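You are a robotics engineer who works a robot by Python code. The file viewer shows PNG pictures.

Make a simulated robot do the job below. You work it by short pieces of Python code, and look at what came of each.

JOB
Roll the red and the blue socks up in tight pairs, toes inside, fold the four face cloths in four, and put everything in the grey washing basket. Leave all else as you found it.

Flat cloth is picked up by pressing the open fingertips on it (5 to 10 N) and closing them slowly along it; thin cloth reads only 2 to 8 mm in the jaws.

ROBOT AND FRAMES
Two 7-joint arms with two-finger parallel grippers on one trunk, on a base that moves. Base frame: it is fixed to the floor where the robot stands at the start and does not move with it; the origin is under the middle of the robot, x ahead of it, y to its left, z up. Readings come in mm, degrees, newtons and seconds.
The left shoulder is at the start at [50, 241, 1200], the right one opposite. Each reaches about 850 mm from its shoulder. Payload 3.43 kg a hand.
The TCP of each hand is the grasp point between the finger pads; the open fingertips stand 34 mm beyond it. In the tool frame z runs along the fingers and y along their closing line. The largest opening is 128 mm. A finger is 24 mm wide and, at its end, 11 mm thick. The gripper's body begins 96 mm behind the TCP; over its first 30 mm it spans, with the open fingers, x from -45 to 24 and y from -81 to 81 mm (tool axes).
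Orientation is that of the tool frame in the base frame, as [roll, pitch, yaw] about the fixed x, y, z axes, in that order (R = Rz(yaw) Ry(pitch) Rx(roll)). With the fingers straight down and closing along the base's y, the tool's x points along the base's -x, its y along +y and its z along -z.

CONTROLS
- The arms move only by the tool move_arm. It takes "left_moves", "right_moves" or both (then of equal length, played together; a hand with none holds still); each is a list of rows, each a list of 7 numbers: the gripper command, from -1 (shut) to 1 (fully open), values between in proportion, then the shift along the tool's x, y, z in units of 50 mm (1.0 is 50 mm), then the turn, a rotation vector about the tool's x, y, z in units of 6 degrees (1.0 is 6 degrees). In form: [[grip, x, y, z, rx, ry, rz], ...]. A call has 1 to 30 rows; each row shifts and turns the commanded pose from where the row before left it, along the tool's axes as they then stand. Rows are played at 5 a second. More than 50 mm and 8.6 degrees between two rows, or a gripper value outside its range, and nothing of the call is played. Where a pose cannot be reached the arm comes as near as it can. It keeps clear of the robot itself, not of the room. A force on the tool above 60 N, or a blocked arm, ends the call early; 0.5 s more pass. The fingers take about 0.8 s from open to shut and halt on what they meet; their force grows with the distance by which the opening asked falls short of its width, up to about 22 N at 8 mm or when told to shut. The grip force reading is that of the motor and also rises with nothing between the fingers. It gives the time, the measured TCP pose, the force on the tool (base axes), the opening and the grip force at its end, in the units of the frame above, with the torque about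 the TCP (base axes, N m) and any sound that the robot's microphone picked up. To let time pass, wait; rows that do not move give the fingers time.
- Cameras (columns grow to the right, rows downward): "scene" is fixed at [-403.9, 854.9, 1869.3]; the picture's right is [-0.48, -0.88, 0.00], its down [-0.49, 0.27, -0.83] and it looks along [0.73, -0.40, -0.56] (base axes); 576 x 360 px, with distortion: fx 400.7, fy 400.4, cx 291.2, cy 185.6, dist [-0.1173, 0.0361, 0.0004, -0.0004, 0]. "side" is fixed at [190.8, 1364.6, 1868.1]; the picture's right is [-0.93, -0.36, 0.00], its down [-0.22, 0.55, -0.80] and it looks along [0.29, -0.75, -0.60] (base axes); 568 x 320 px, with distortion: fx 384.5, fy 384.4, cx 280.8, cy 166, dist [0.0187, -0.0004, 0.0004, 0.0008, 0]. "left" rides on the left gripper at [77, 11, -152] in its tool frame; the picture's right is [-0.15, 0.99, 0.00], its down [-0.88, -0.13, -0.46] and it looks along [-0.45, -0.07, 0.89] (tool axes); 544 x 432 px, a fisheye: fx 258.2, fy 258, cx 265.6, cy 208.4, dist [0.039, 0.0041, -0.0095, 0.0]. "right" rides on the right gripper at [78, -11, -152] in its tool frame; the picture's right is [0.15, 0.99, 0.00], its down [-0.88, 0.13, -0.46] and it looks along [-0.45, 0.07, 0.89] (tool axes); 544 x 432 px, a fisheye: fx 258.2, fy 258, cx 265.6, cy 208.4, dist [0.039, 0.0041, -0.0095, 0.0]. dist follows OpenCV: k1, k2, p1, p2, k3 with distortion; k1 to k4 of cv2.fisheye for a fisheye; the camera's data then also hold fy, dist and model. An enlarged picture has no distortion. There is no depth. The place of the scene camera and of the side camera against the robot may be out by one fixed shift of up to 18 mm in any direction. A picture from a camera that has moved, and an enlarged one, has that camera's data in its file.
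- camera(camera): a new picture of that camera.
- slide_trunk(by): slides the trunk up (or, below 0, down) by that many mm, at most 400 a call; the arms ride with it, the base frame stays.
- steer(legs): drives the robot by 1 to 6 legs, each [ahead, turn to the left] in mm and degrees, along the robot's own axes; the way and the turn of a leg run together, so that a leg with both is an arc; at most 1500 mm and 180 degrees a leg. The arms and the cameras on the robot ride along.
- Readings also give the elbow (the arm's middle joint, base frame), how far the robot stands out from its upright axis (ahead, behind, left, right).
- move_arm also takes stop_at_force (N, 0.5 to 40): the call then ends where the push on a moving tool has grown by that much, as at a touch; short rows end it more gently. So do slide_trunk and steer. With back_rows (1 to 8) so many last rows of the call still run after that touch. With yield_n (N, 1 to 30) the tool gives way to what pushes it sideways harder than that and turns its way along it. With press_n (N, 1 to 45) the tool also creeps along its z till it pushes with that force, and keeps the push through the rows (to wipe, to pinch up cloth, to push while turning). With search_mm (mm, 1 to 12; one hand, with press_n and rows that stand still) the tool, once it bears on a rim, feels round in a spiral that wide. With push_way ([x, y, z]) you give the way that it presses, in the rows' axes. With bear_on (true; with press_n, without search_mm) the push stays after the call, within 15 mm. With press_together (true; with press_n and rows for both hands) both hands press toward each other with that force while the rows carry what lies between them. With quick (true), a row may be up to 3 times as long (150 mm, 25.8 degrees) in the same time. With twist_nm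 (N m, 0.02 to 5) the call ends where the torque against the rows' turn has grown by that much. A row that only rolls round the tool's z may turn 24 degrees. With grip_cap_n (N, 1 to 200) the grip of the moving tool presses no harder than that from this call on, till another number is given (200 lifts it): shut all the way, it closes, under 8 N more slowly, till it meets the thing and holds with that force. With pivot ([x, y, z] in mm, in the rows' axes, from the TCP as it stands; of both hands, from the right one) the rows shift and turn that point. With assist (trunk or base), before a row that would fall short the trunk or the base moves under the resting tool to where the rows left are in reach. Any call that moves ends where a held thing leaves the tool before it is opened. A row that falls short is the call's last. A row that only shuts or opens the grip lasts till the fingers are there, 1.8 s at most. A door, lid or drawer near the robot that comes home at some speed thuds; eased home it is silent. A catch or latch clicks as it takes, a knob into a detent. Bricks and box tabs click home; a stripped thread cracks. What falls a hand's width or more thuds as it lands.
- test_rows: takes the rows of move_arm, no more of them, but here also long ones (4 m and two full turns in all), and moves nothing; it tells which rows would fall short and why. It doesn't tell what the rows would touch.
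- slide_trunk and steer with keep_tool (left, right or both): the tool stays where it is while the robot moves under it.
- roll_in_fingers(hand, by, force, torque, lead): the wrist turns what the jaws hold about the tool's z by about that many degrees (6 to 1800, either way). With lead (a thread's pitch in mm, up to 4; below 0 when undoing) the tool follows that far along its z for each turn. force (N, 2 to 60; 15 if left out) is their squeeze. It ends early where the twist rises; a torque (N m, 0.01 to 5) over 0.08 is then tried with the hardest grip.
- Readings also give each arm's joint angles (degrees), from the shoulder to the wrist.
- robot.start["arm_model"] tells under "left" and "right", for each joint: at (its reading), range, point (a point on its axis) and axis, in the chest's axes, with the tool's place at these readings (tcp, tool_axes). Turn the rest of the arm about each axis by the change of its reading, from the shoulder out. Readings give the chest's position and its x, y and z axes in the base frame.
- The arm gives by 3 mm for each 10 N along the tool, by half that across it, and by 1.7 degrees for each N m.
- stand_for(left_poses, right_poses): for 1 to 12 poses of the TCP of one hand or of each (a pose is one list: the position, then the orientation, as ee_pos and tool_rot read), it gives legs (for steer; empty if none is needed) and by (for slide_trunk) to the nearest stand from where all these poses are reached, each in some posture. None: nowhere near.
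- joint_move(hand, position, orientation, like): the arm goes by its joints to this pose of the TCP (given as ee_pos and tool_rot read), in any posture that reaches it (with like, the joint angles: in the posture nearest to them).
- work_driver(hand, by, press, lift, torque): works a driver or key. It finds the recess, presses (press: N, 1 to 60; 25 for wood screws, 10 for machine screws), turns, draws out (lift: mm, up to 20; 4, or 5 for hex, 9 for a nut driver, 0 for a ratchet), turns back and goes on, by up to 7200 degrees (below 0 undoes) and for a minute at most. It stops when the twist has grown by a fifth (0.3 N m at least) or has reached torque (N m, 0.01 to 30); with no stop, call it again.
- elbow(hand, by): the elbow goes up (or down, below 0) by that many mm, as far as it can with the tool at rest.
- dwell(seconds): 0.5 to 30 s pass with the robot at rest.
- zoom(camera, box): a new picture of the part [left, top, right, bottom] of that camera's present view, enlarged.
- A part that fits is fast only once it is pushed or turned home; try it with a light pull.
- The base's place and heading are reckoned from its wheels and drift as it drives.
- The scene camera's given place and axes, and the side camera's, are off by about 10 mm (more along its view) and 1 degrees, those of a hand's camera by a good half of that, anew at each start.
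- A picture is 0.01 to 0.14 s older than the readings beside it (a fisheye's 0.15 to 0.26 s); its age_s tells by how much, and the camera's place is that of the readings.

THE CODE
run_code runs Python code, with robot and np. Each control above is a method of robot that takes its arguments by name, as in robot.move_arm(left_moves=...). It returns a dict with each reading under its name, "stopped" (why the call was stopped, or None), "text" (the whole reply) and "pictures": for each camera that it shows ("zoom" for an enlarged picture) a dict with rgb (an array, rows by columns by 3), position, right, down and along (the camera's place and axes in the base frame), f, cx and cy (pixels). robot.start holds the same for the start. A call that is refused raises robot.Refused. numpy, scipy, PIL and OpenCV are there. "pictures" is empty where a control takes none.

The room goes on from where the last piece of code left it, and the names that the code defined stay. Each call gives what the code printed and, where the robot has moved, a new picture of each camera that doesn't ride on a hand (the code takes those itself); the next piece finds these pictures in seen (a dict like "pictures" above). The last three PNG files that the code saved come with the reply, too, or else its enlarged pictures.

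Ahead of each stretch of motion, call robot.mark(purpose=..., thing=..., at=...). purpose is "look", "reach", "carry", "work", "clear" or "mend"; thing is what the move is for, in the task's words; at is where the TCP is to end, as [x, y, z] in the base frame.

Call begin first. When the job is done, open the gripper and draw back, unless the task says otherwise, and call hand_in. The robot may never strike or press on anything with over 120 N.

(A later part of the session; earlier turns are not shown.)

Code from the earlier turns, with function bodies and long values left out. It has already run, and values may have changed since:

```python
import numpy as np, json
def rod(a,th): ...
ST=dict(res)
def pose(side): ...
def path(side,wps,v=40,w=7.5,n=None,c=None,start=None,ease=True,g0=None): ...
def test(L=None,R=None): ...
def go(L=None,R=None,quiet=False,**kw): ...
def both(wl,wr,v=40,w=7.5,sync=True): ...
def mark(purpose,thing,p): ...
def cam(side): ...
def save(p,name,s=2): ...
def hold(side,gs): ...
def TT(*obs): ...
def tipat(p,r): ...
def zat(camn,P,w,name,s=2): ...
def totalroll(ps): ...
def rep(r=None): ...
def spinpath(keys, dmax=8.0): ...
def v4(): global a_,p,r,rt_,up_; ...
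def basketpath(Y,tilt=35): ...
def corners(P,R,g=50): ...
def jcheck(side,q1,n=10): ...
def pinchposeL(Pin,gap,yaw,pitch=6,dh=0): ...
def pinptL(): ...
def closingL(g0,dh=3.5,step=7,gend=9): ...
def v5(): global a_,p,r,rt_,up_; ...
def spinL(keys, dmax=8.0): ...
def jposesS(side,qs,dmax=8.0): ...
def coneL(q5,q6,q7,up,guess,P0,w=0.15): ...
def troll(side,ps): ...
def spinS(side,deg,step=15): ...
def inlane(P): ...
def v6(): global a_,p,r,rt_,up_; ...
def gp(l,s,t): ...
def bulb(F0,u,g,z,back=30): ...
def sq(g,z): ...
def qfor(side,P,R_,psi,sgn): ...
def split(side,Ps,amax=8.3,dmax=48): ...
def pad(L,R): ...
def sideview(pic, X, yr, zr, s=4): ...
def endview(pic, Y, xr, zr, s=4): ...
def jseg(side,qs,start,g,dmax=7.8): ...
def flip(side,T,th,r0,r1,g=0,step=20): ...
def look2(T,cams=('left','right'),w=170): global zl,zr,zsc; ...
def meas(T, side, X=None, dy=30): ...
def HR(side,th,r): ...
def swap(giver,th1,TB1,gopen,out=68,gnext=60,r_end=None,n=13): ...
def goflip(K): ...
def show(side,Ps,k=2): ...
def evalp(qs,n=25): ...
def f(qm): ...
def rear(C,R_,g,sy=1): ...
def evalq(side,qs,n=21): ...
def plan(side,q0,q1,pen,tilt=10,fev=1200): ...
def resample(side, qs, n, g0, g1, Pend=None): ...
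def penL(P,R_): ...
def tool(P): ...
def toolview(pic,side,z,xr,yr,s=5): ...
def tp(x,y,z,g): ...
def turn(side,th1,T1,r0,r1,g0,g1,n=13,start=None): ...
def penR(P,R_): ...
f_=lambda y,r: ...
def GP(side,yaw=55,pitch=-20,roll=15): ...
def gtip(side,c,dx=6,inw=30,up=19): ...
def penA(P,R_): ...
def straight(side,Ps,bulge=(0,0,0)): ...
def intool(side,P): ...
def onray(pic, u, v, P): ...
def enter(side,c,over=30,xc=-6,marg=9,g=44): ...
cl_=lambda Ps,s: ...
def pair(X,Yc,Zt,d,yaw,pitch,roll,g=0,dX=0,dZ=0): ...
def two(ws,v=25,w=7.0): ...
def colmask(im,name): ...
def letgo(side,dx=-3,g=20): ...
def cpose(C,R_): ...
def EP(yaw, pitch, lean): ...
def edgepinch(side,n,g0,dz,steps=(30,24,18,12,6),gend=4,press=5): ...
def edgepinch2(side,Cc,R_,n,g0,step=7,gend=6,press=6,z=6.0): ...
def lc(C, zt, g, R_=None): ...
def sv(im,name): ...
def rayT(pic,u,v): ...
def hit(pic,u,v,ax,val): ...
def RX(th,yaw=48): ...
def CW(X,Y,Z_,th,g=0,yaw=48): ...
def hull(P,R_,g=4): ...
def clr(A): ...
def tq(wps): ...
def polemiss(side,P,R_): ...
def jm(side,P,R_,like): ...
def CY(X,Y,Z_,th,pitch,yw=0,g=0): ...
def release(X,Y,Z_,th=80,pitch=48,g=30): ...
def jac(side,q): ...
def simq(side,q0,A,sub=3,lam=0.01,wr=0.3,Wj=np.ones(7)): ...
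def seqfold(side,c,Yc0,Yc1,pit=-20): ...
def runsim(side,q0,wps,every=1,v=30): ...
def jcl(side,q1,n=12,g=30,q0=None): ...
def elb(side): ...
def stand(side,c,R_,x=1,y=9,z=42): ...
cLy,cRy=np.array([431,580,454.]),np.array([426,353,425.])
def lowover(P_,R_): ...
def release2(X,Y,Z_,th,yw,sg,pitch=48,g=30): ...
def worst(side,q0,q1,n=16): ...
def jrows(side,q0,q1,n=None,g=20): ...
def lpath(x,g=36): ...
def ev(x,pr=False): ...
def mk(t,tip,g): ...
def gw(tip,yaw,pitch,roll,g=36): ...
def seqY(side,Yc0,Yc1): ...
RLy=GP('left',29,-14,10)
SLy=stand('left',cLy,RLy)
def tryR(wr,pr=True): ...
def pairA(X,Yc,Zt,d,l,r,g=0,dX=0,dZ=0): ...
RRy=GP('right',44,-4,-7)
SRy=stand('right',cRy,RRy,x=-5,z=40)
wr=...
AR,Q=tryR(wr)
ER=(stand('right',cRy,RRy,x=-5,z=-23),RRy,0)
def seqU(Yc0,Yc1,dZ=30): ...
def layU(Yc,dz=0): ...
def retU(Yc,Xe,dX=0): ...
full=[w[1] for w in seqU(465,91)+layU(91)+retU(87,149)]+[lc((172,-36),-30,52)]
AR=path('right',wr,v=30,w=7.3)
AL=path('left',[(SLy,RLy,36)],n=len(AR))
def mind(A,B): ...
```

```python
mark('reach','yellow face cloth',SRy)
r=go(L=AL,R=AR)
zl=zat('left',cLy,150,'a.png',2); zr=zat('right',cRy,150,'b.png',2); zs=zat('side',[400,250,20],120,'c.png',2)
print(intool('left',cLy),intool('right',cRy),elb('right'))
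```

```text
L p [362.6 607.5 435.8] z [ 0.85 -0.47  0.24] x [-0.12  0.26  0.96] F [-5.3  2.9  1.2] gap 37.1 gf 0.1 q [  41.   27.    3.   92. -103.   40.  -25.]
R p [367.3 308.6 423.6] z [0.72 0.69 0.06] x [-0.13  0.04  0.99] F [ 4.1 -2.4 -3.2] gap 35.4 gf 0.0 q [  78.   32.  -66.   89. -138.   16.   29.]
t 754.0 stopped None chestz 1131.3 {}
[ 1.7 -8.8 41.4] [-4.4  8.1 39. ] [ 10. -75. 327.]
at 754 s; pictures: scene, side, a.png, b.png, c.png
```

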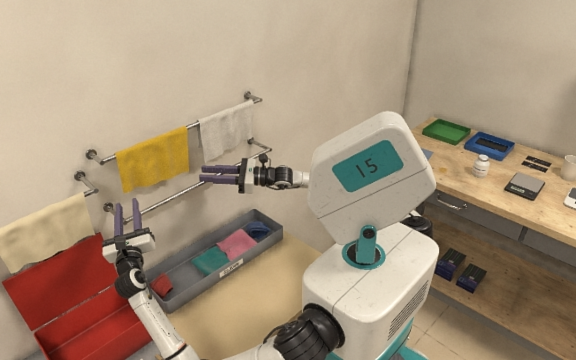

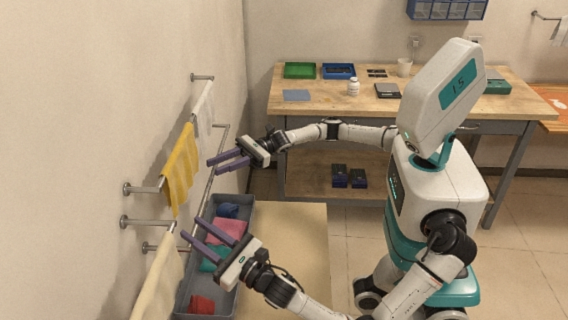

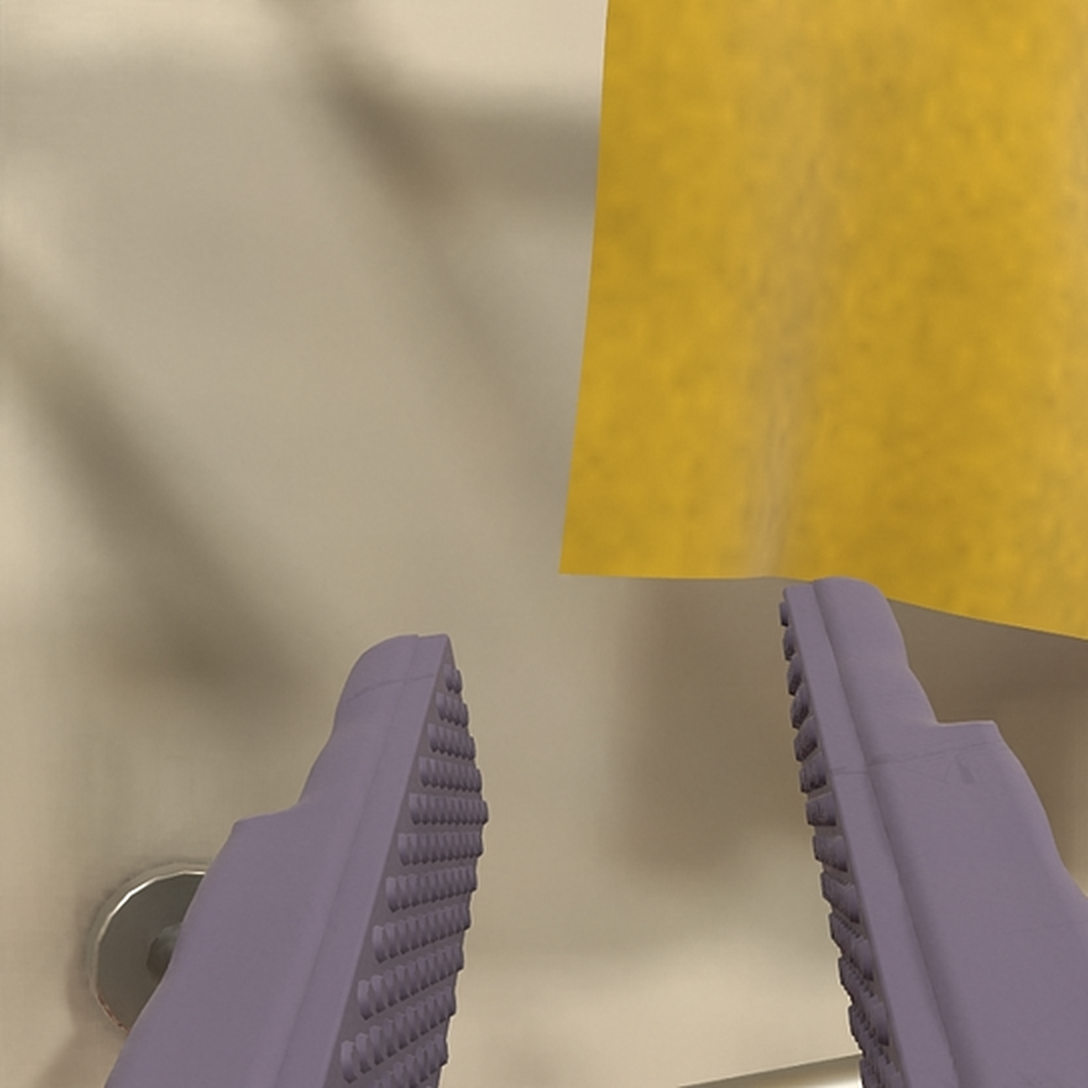

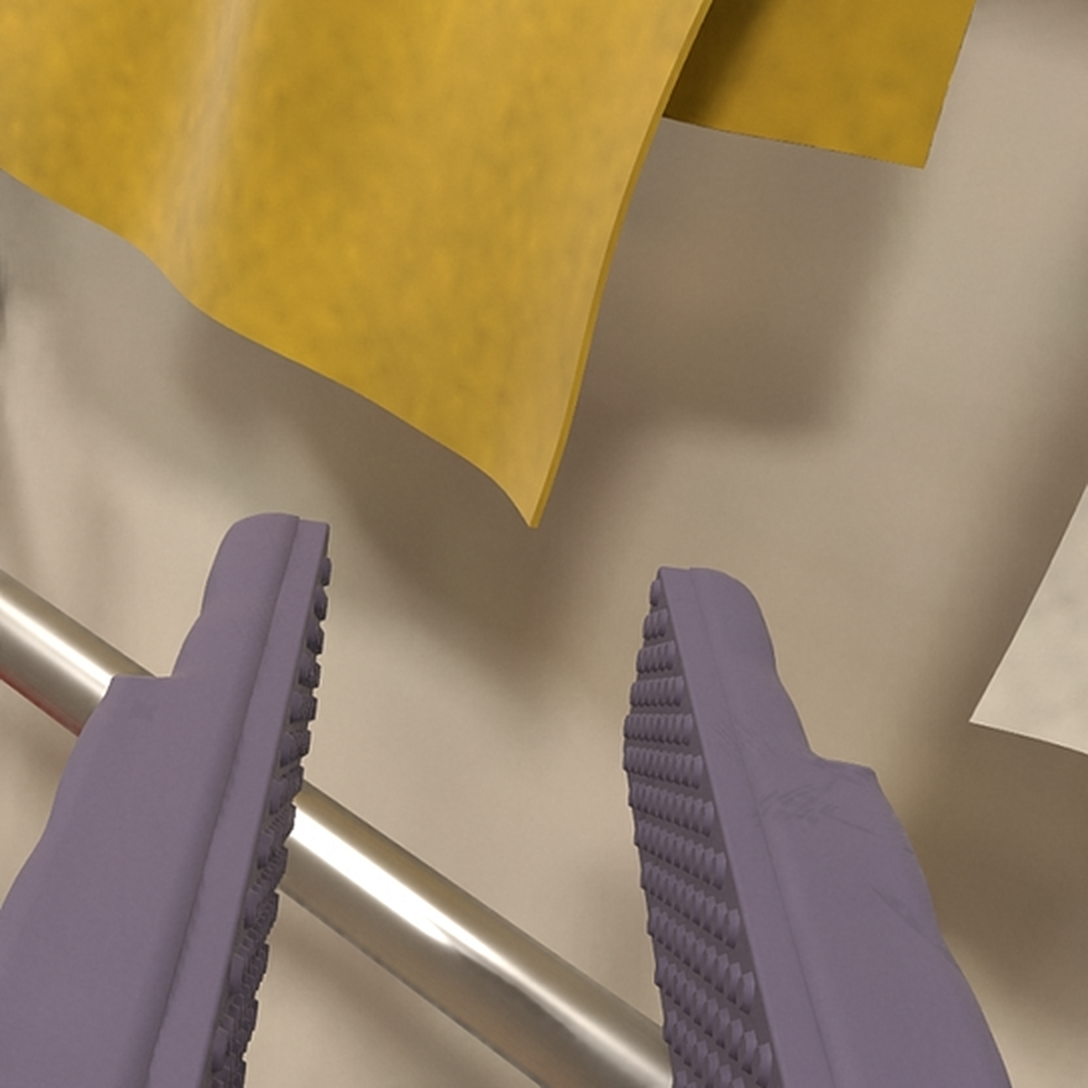

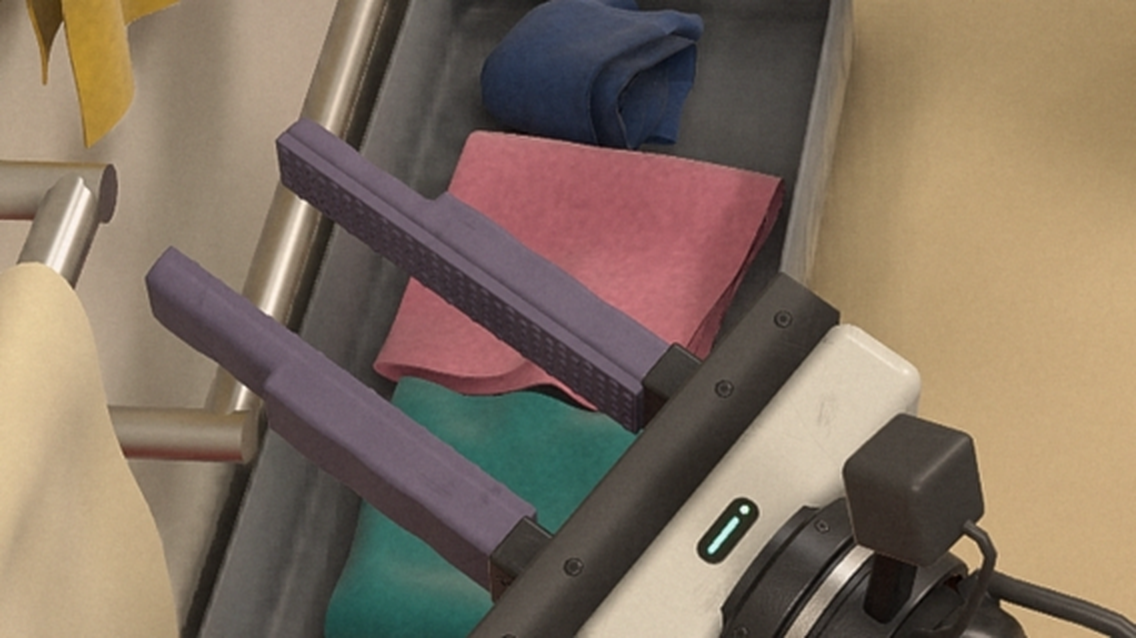

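```python
zl2=zat('left',cRy,110,'a.png',2); zr2=zat('right',cLy,110,'b.png',2); zs=zat('scene',[400,280,20],90,'c.png',2)
print(onray(zl,560,573,cLy),onray(zr,533,526,cRy))
```

```text
[431.  579.7 455.4] [425.5 355.8 429.6]
at 754 s; pictures: a.png, b.png, c.png
```

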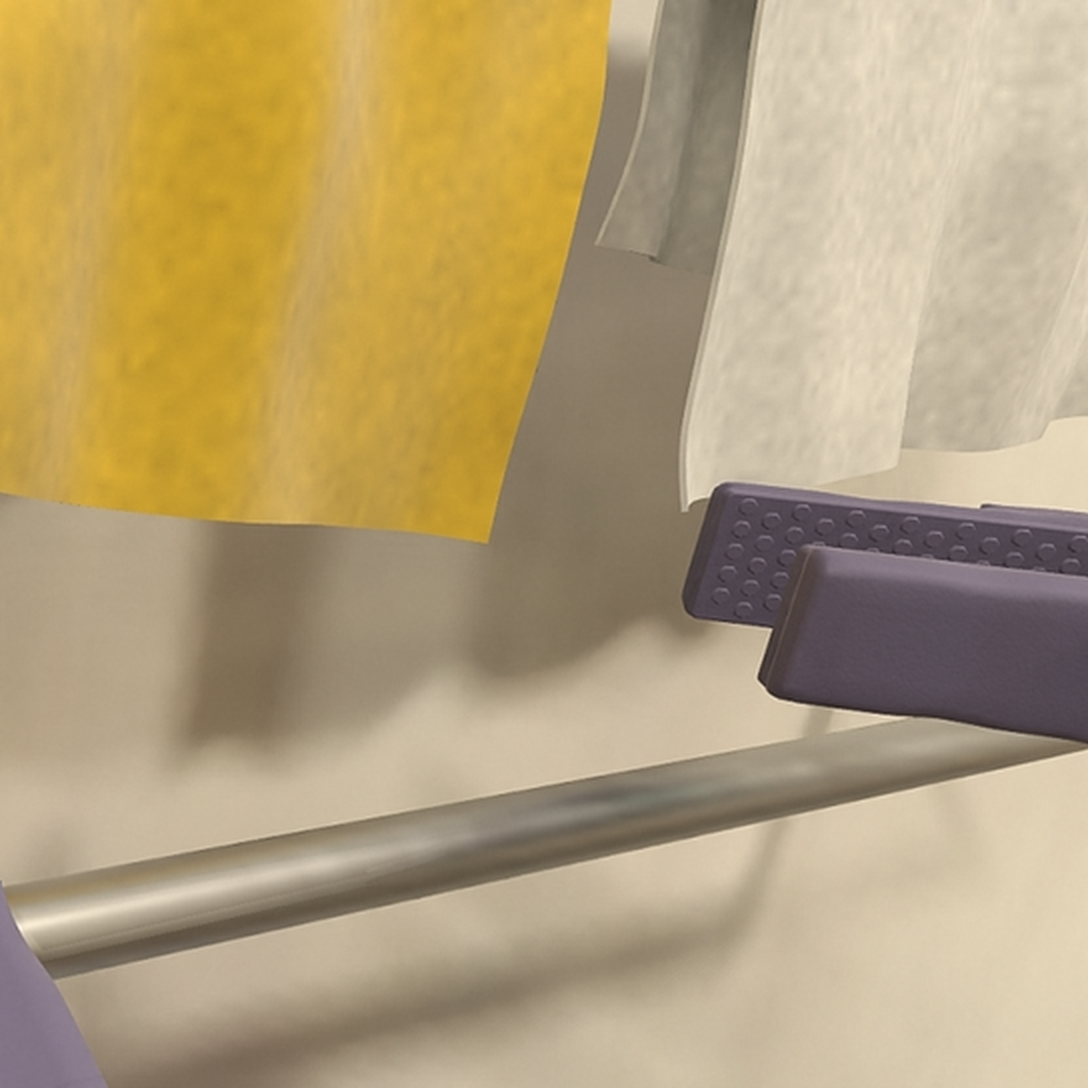

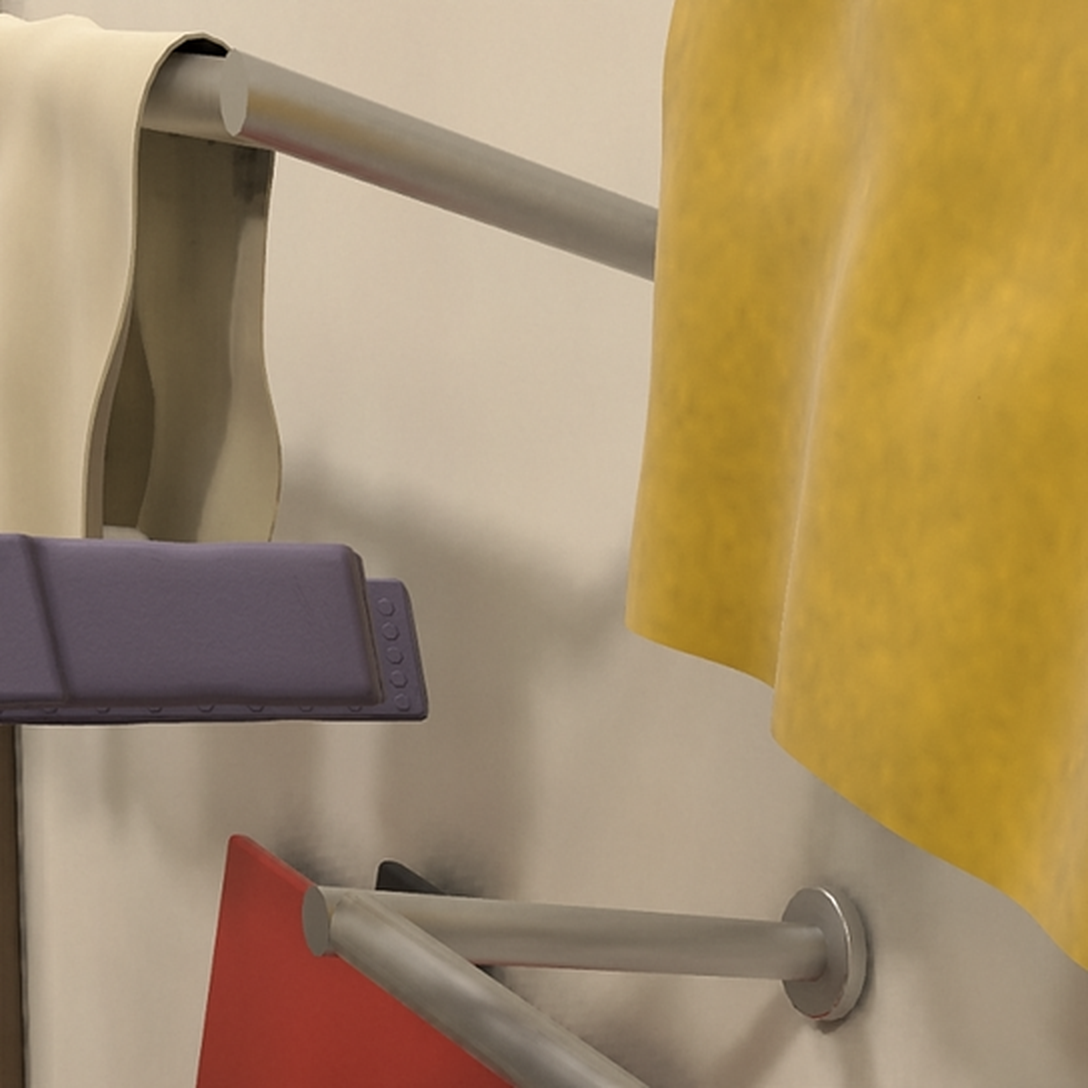

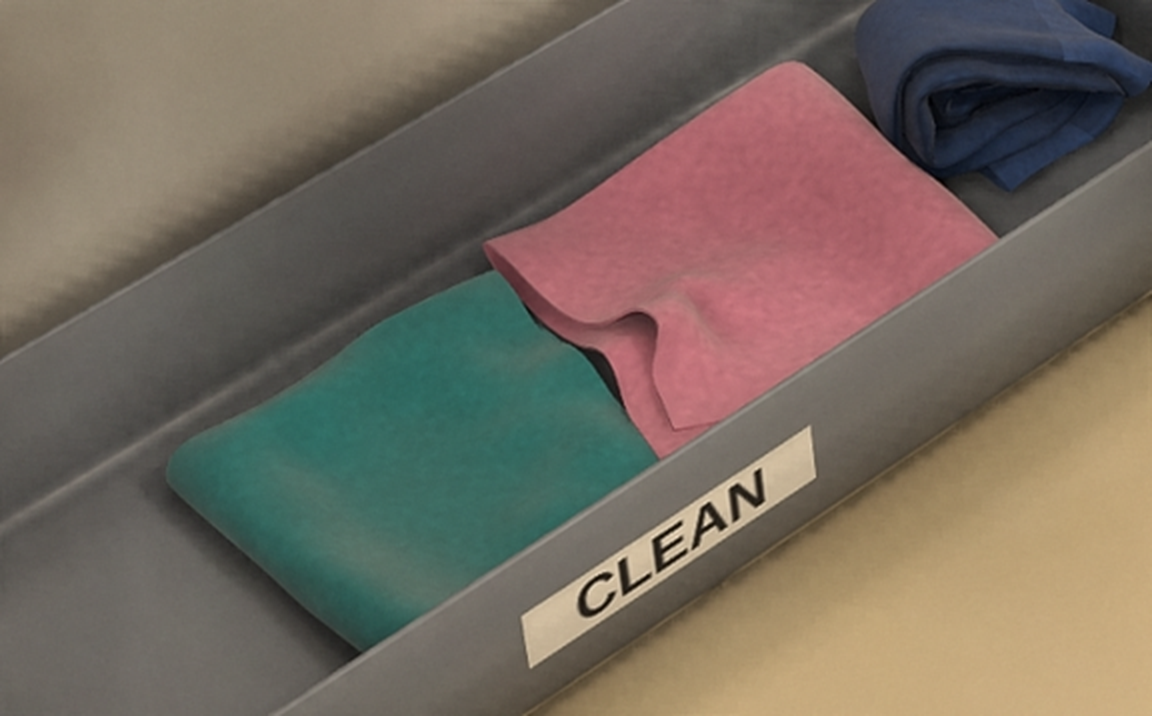

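```python
print(TT((zl,560,573),(zr2,626,628)),TT((zr,533,526),(zl2,489,543)))
print('white FL',TT((zr,971,721),(zl2,685,512)))
save(zat('side',[430,580,460],60,'a.png',2),'a.png',2); zs2=zat('left',[440,570,480],120,'b.png',2)
```

```text
(array([430.1, 580.1, 455.1]), [0.4, 0.4]) (array([423.3, 354.3, 430. ]), [0.3, 0.3])
white FL (array([424.3, 288.8, 433. ]), [0.1, 0.1])
at 754 s; pictures: a.png, b.png
```

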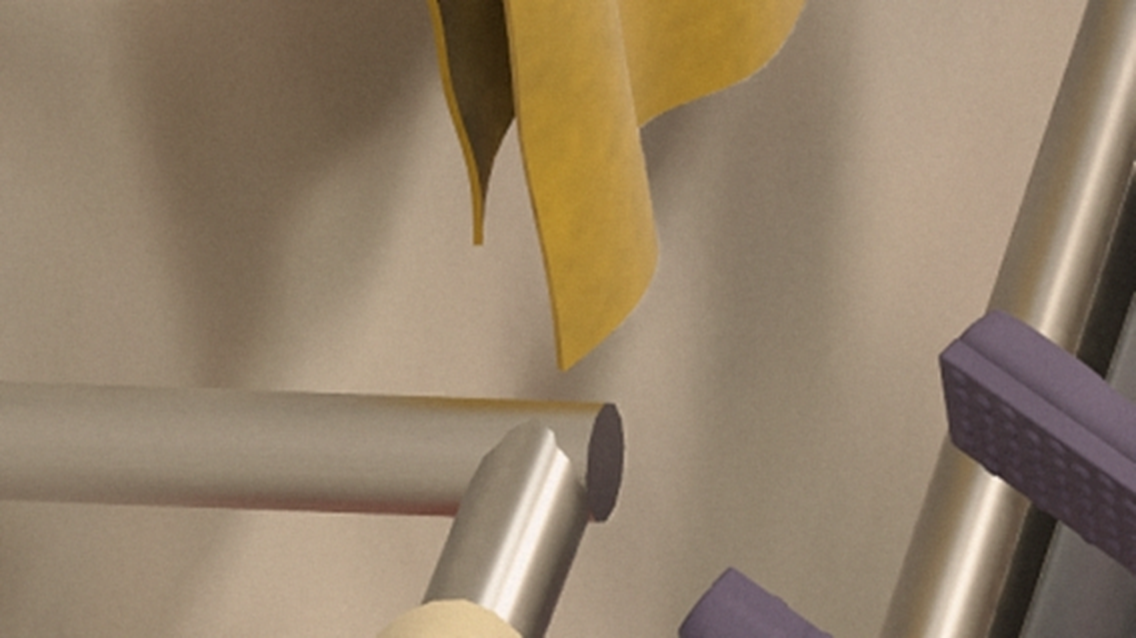

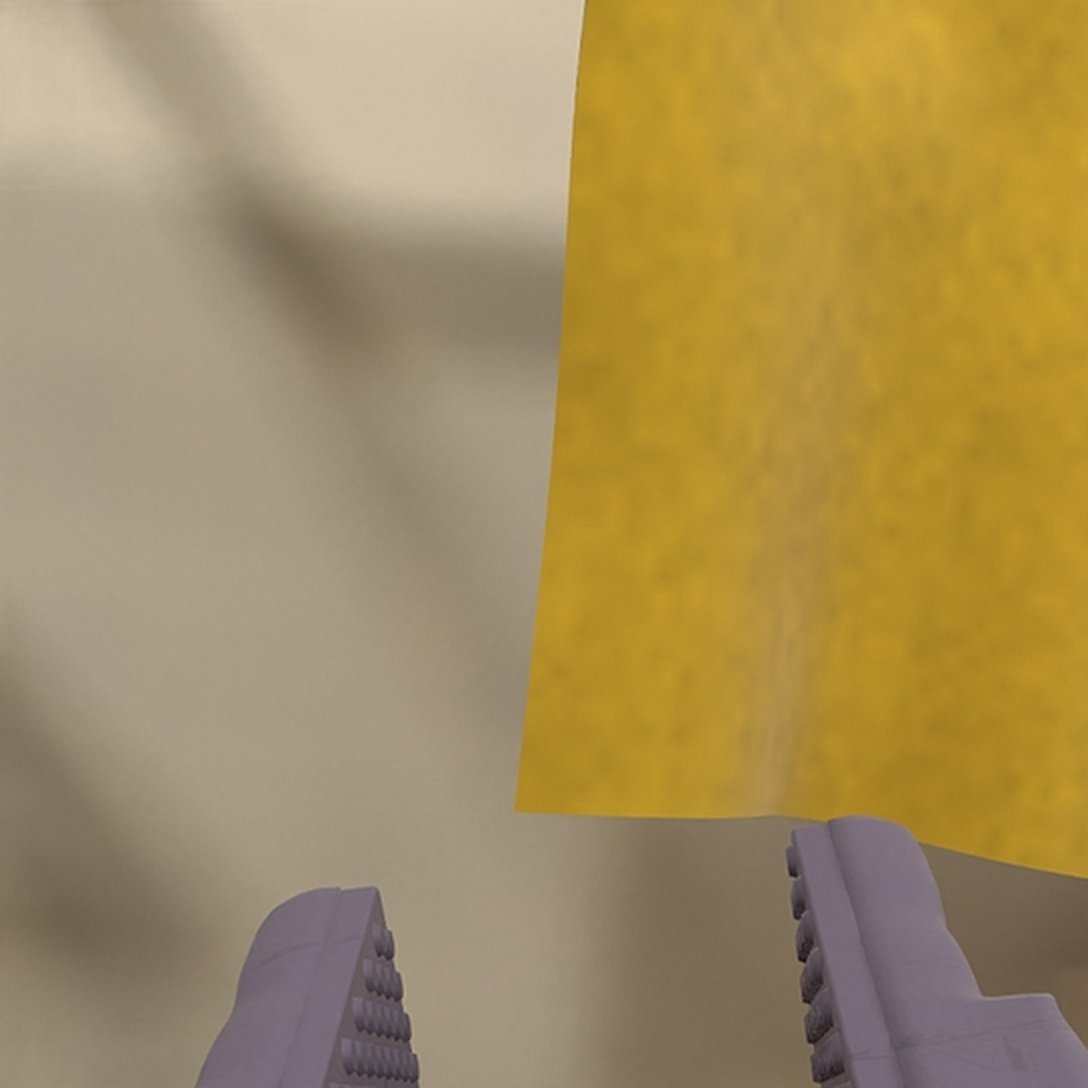

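```python
cL=np.array([430.3,580,455.1]); cR=np.array([423.5,354.4,430])
wl_=enter('left',cL,20,0.5,marg=8,g=36); wr_=enter('right',cR,25,-6,marg=11,g=36)
EL,ER=both(wl_,wr_,v=18)
print(len(EL),clr(EL)[0],clr(ER)[0]); show('left',EL[::-1],10); show('right',ER[::-1],10)
c=hull(*EL[-1]); m=c[:,1]>660; print(c[m][np.argsort(-c[m][:,0])[:5]].round())
zc=zat('left',[392,690,400],260,'a.png',2); zc2=zat('right',[392,690,420],120,'b.png',2)
test(L=EL,R=ER)
```

```text
5 [30, 31, 29, 18, 13] [26, 28, 25, 24, 23]
[442. 562. 461.] z [ 0.85 -0.47  0.24] x [-0.12  0.26  0.96] minZ 374.0 maxX 462.0 maxY 723.0
[436. 377. 437.] z [0.72 0.69 0.06] x [-0.13  0.04  0.99] minZ 379.0 maxX 462.0 maxY 403.0
[[376. 684. 395.]
 [370. 697. 440.]
 [363. 691. 391.]
 [357. 704. 436.]
 [350. 698. 388.]]
test 5 rows: every row is in reach
at 754 s; pictures: scene, side, a.png, b.png
```

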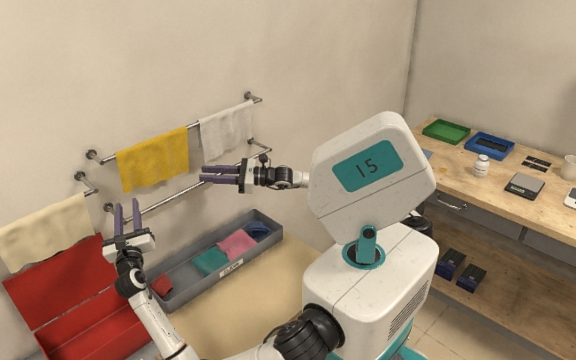

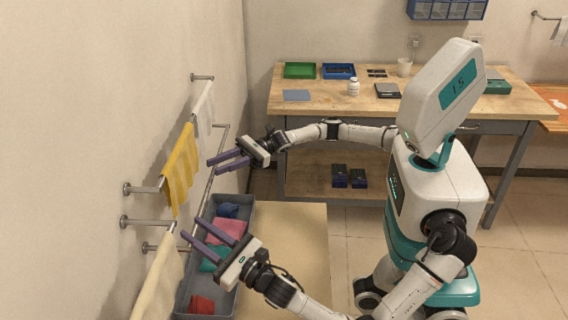

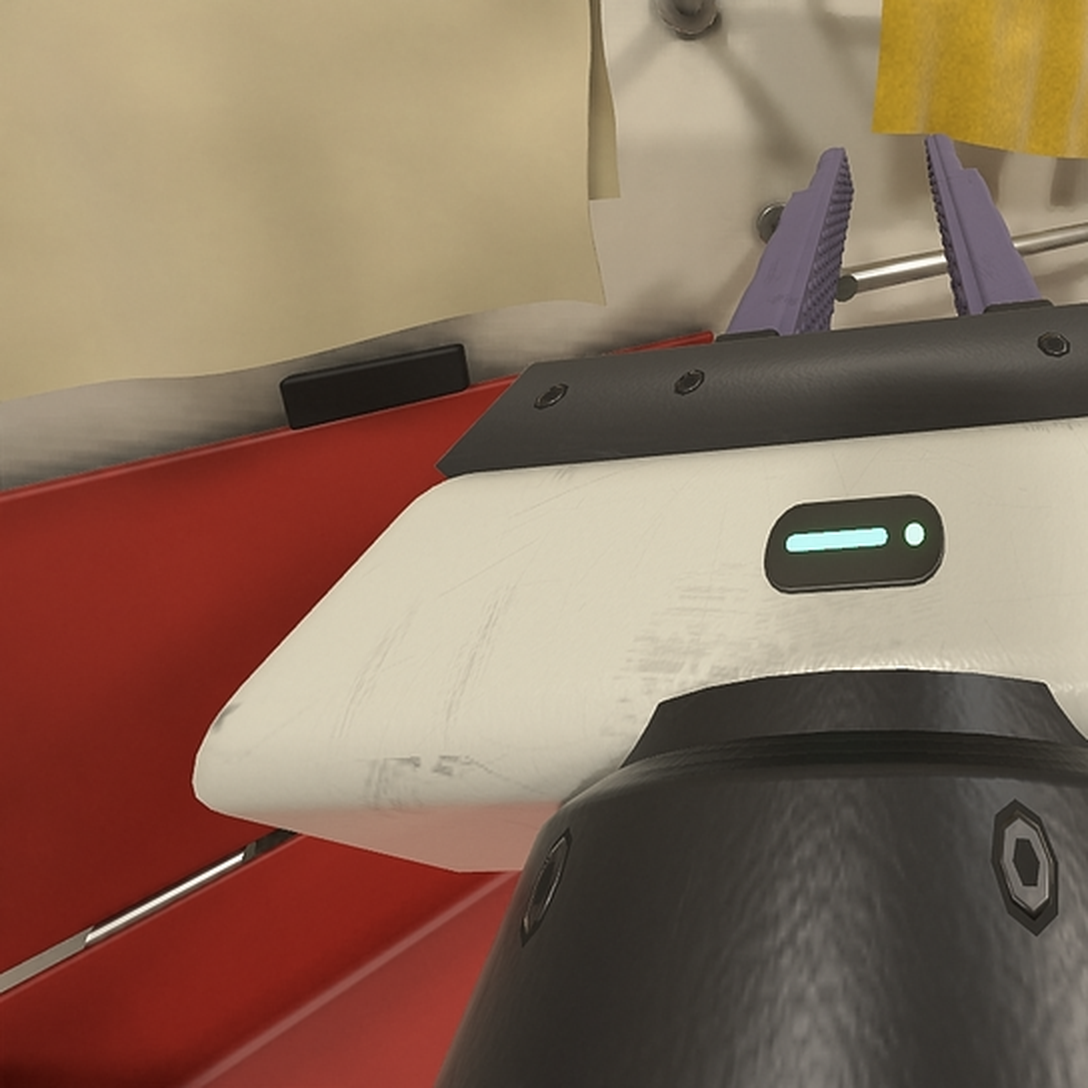

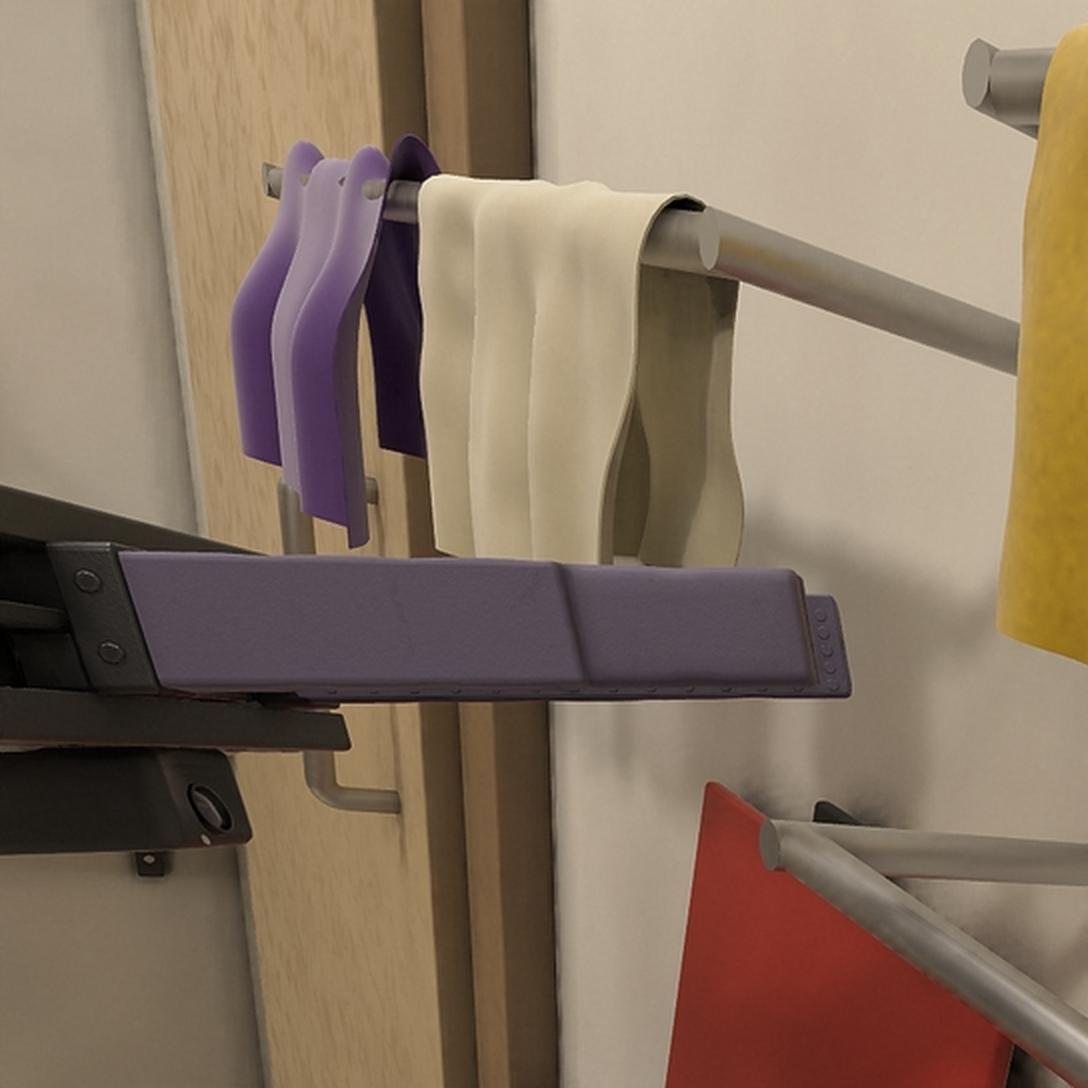

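```python
mark('reach','yellow face cloth',ER[-1][0])
r=go(L=EL,R=ER)
zl=zat('left',cL,120,'a.png',2); zr=zat('right',cR,120,'b.png',2); zs=zat('side',[435,575,460],50,'c.png',2)
```

```text
L p [412.8 578.3 453.2] z [ 0.85 -0.47  0.24] x [-0.12  0.26  0.96] F [-6.1  2.   2.4] gap 37.1 gf 0.1 q [  52.   22.   -3.   80. -106.   38.  -28.]
R p [411.2 353.1 435.5] z [0.72 0.69 0.07] x [-0.13  0.04  0.99] F [ 5.  -0.9 -5.1] gap 35.4 gf 0.0 q [  86.   22.  -74.   73. -133.   10.   27.]
t 755.5 stopped None chestz 1130.7 {}
at 755 s; pictures: scene, side, a.png, b.png, c.png
```

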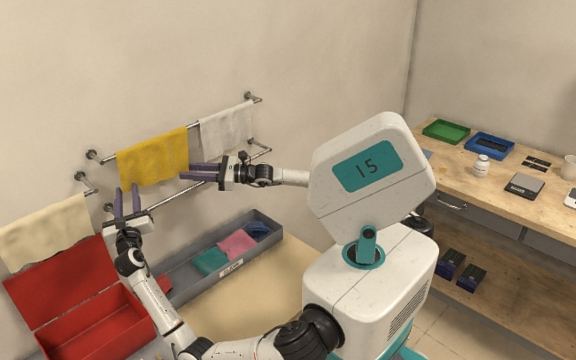

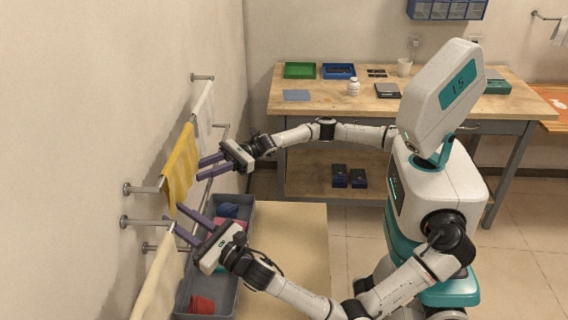

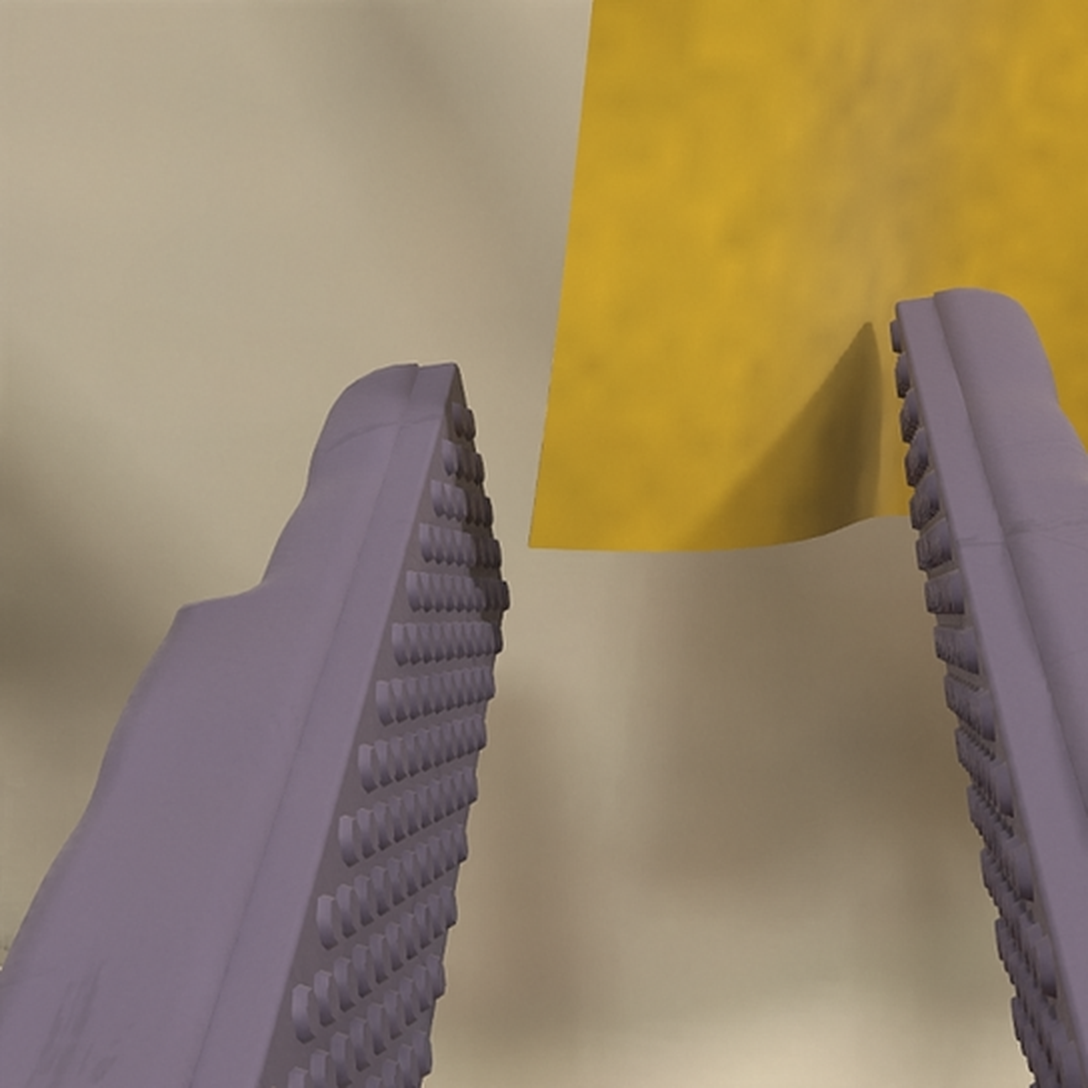

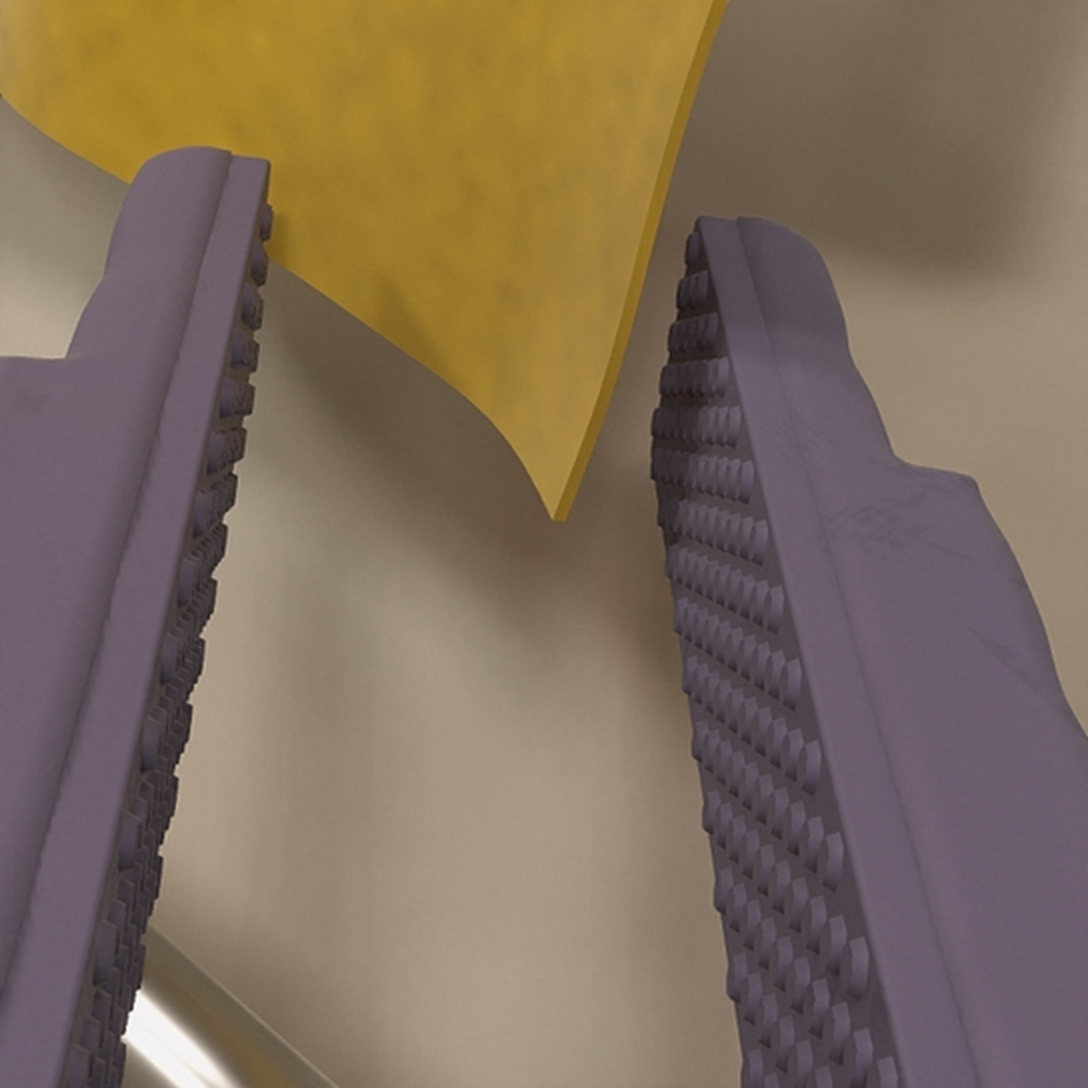

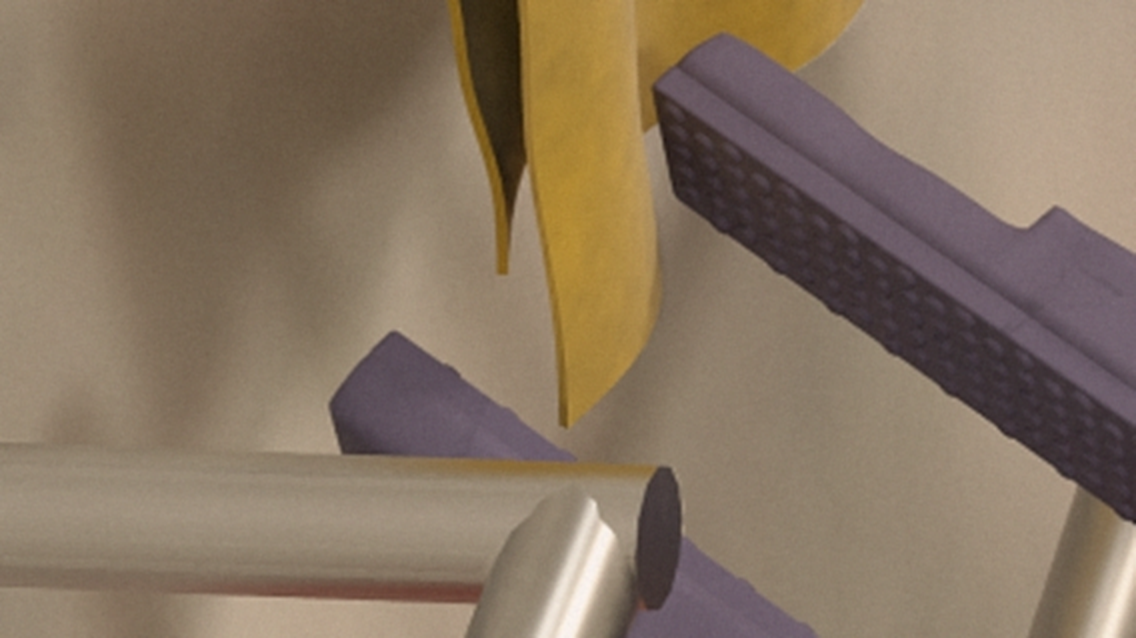

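```python
p,r_=pose('left'); A=[]
for g,dz,yw in ((27,0,0.7),(19,-1,1.6),(11,-2,2.5),(0,-2,2.5),(0,-2,2.5),(0,-2,2.5)):
    R_=rod([0,0,1],np.radians(-yw))@r_; A.append((tipat(p+(34+dz)*r_[:,2],R_),R_,g))
mark('reach','yellow face cloth',pose('right')[0])
r=go(L=A,R=hold('right',[27,19,11,0,0,0]))
zl=zat('left',cL,120,'a.png',2); zr=zat('right',cR,120,'b.png',2); zs=zat('side',[435,575,460],50,'c.png',2)
```

```text
L p [412.1 580.5 453. ] z [ 0.83 -0.5   0.24] x [-0.11  0.27  0.96] F [-6.   3.6  2.8] gap 2.7 gf 4.0 q [  52.   23.   -2.   78. -101.   40.  -32.]
R p [411.  353.2 435.5] z [0.72 0.69 0.07] x [-0.13  0.04  0.99] F [ 4.7 -1.  -5.4] gap 2.4 gf 3.2 q [  86.   22.  -74.   73. -133.   10.   27.]
t 762.0 stopped None chestz 1130.7 {}
at 762 s; pictures: scene, side, a.png, b.png, c.png
```

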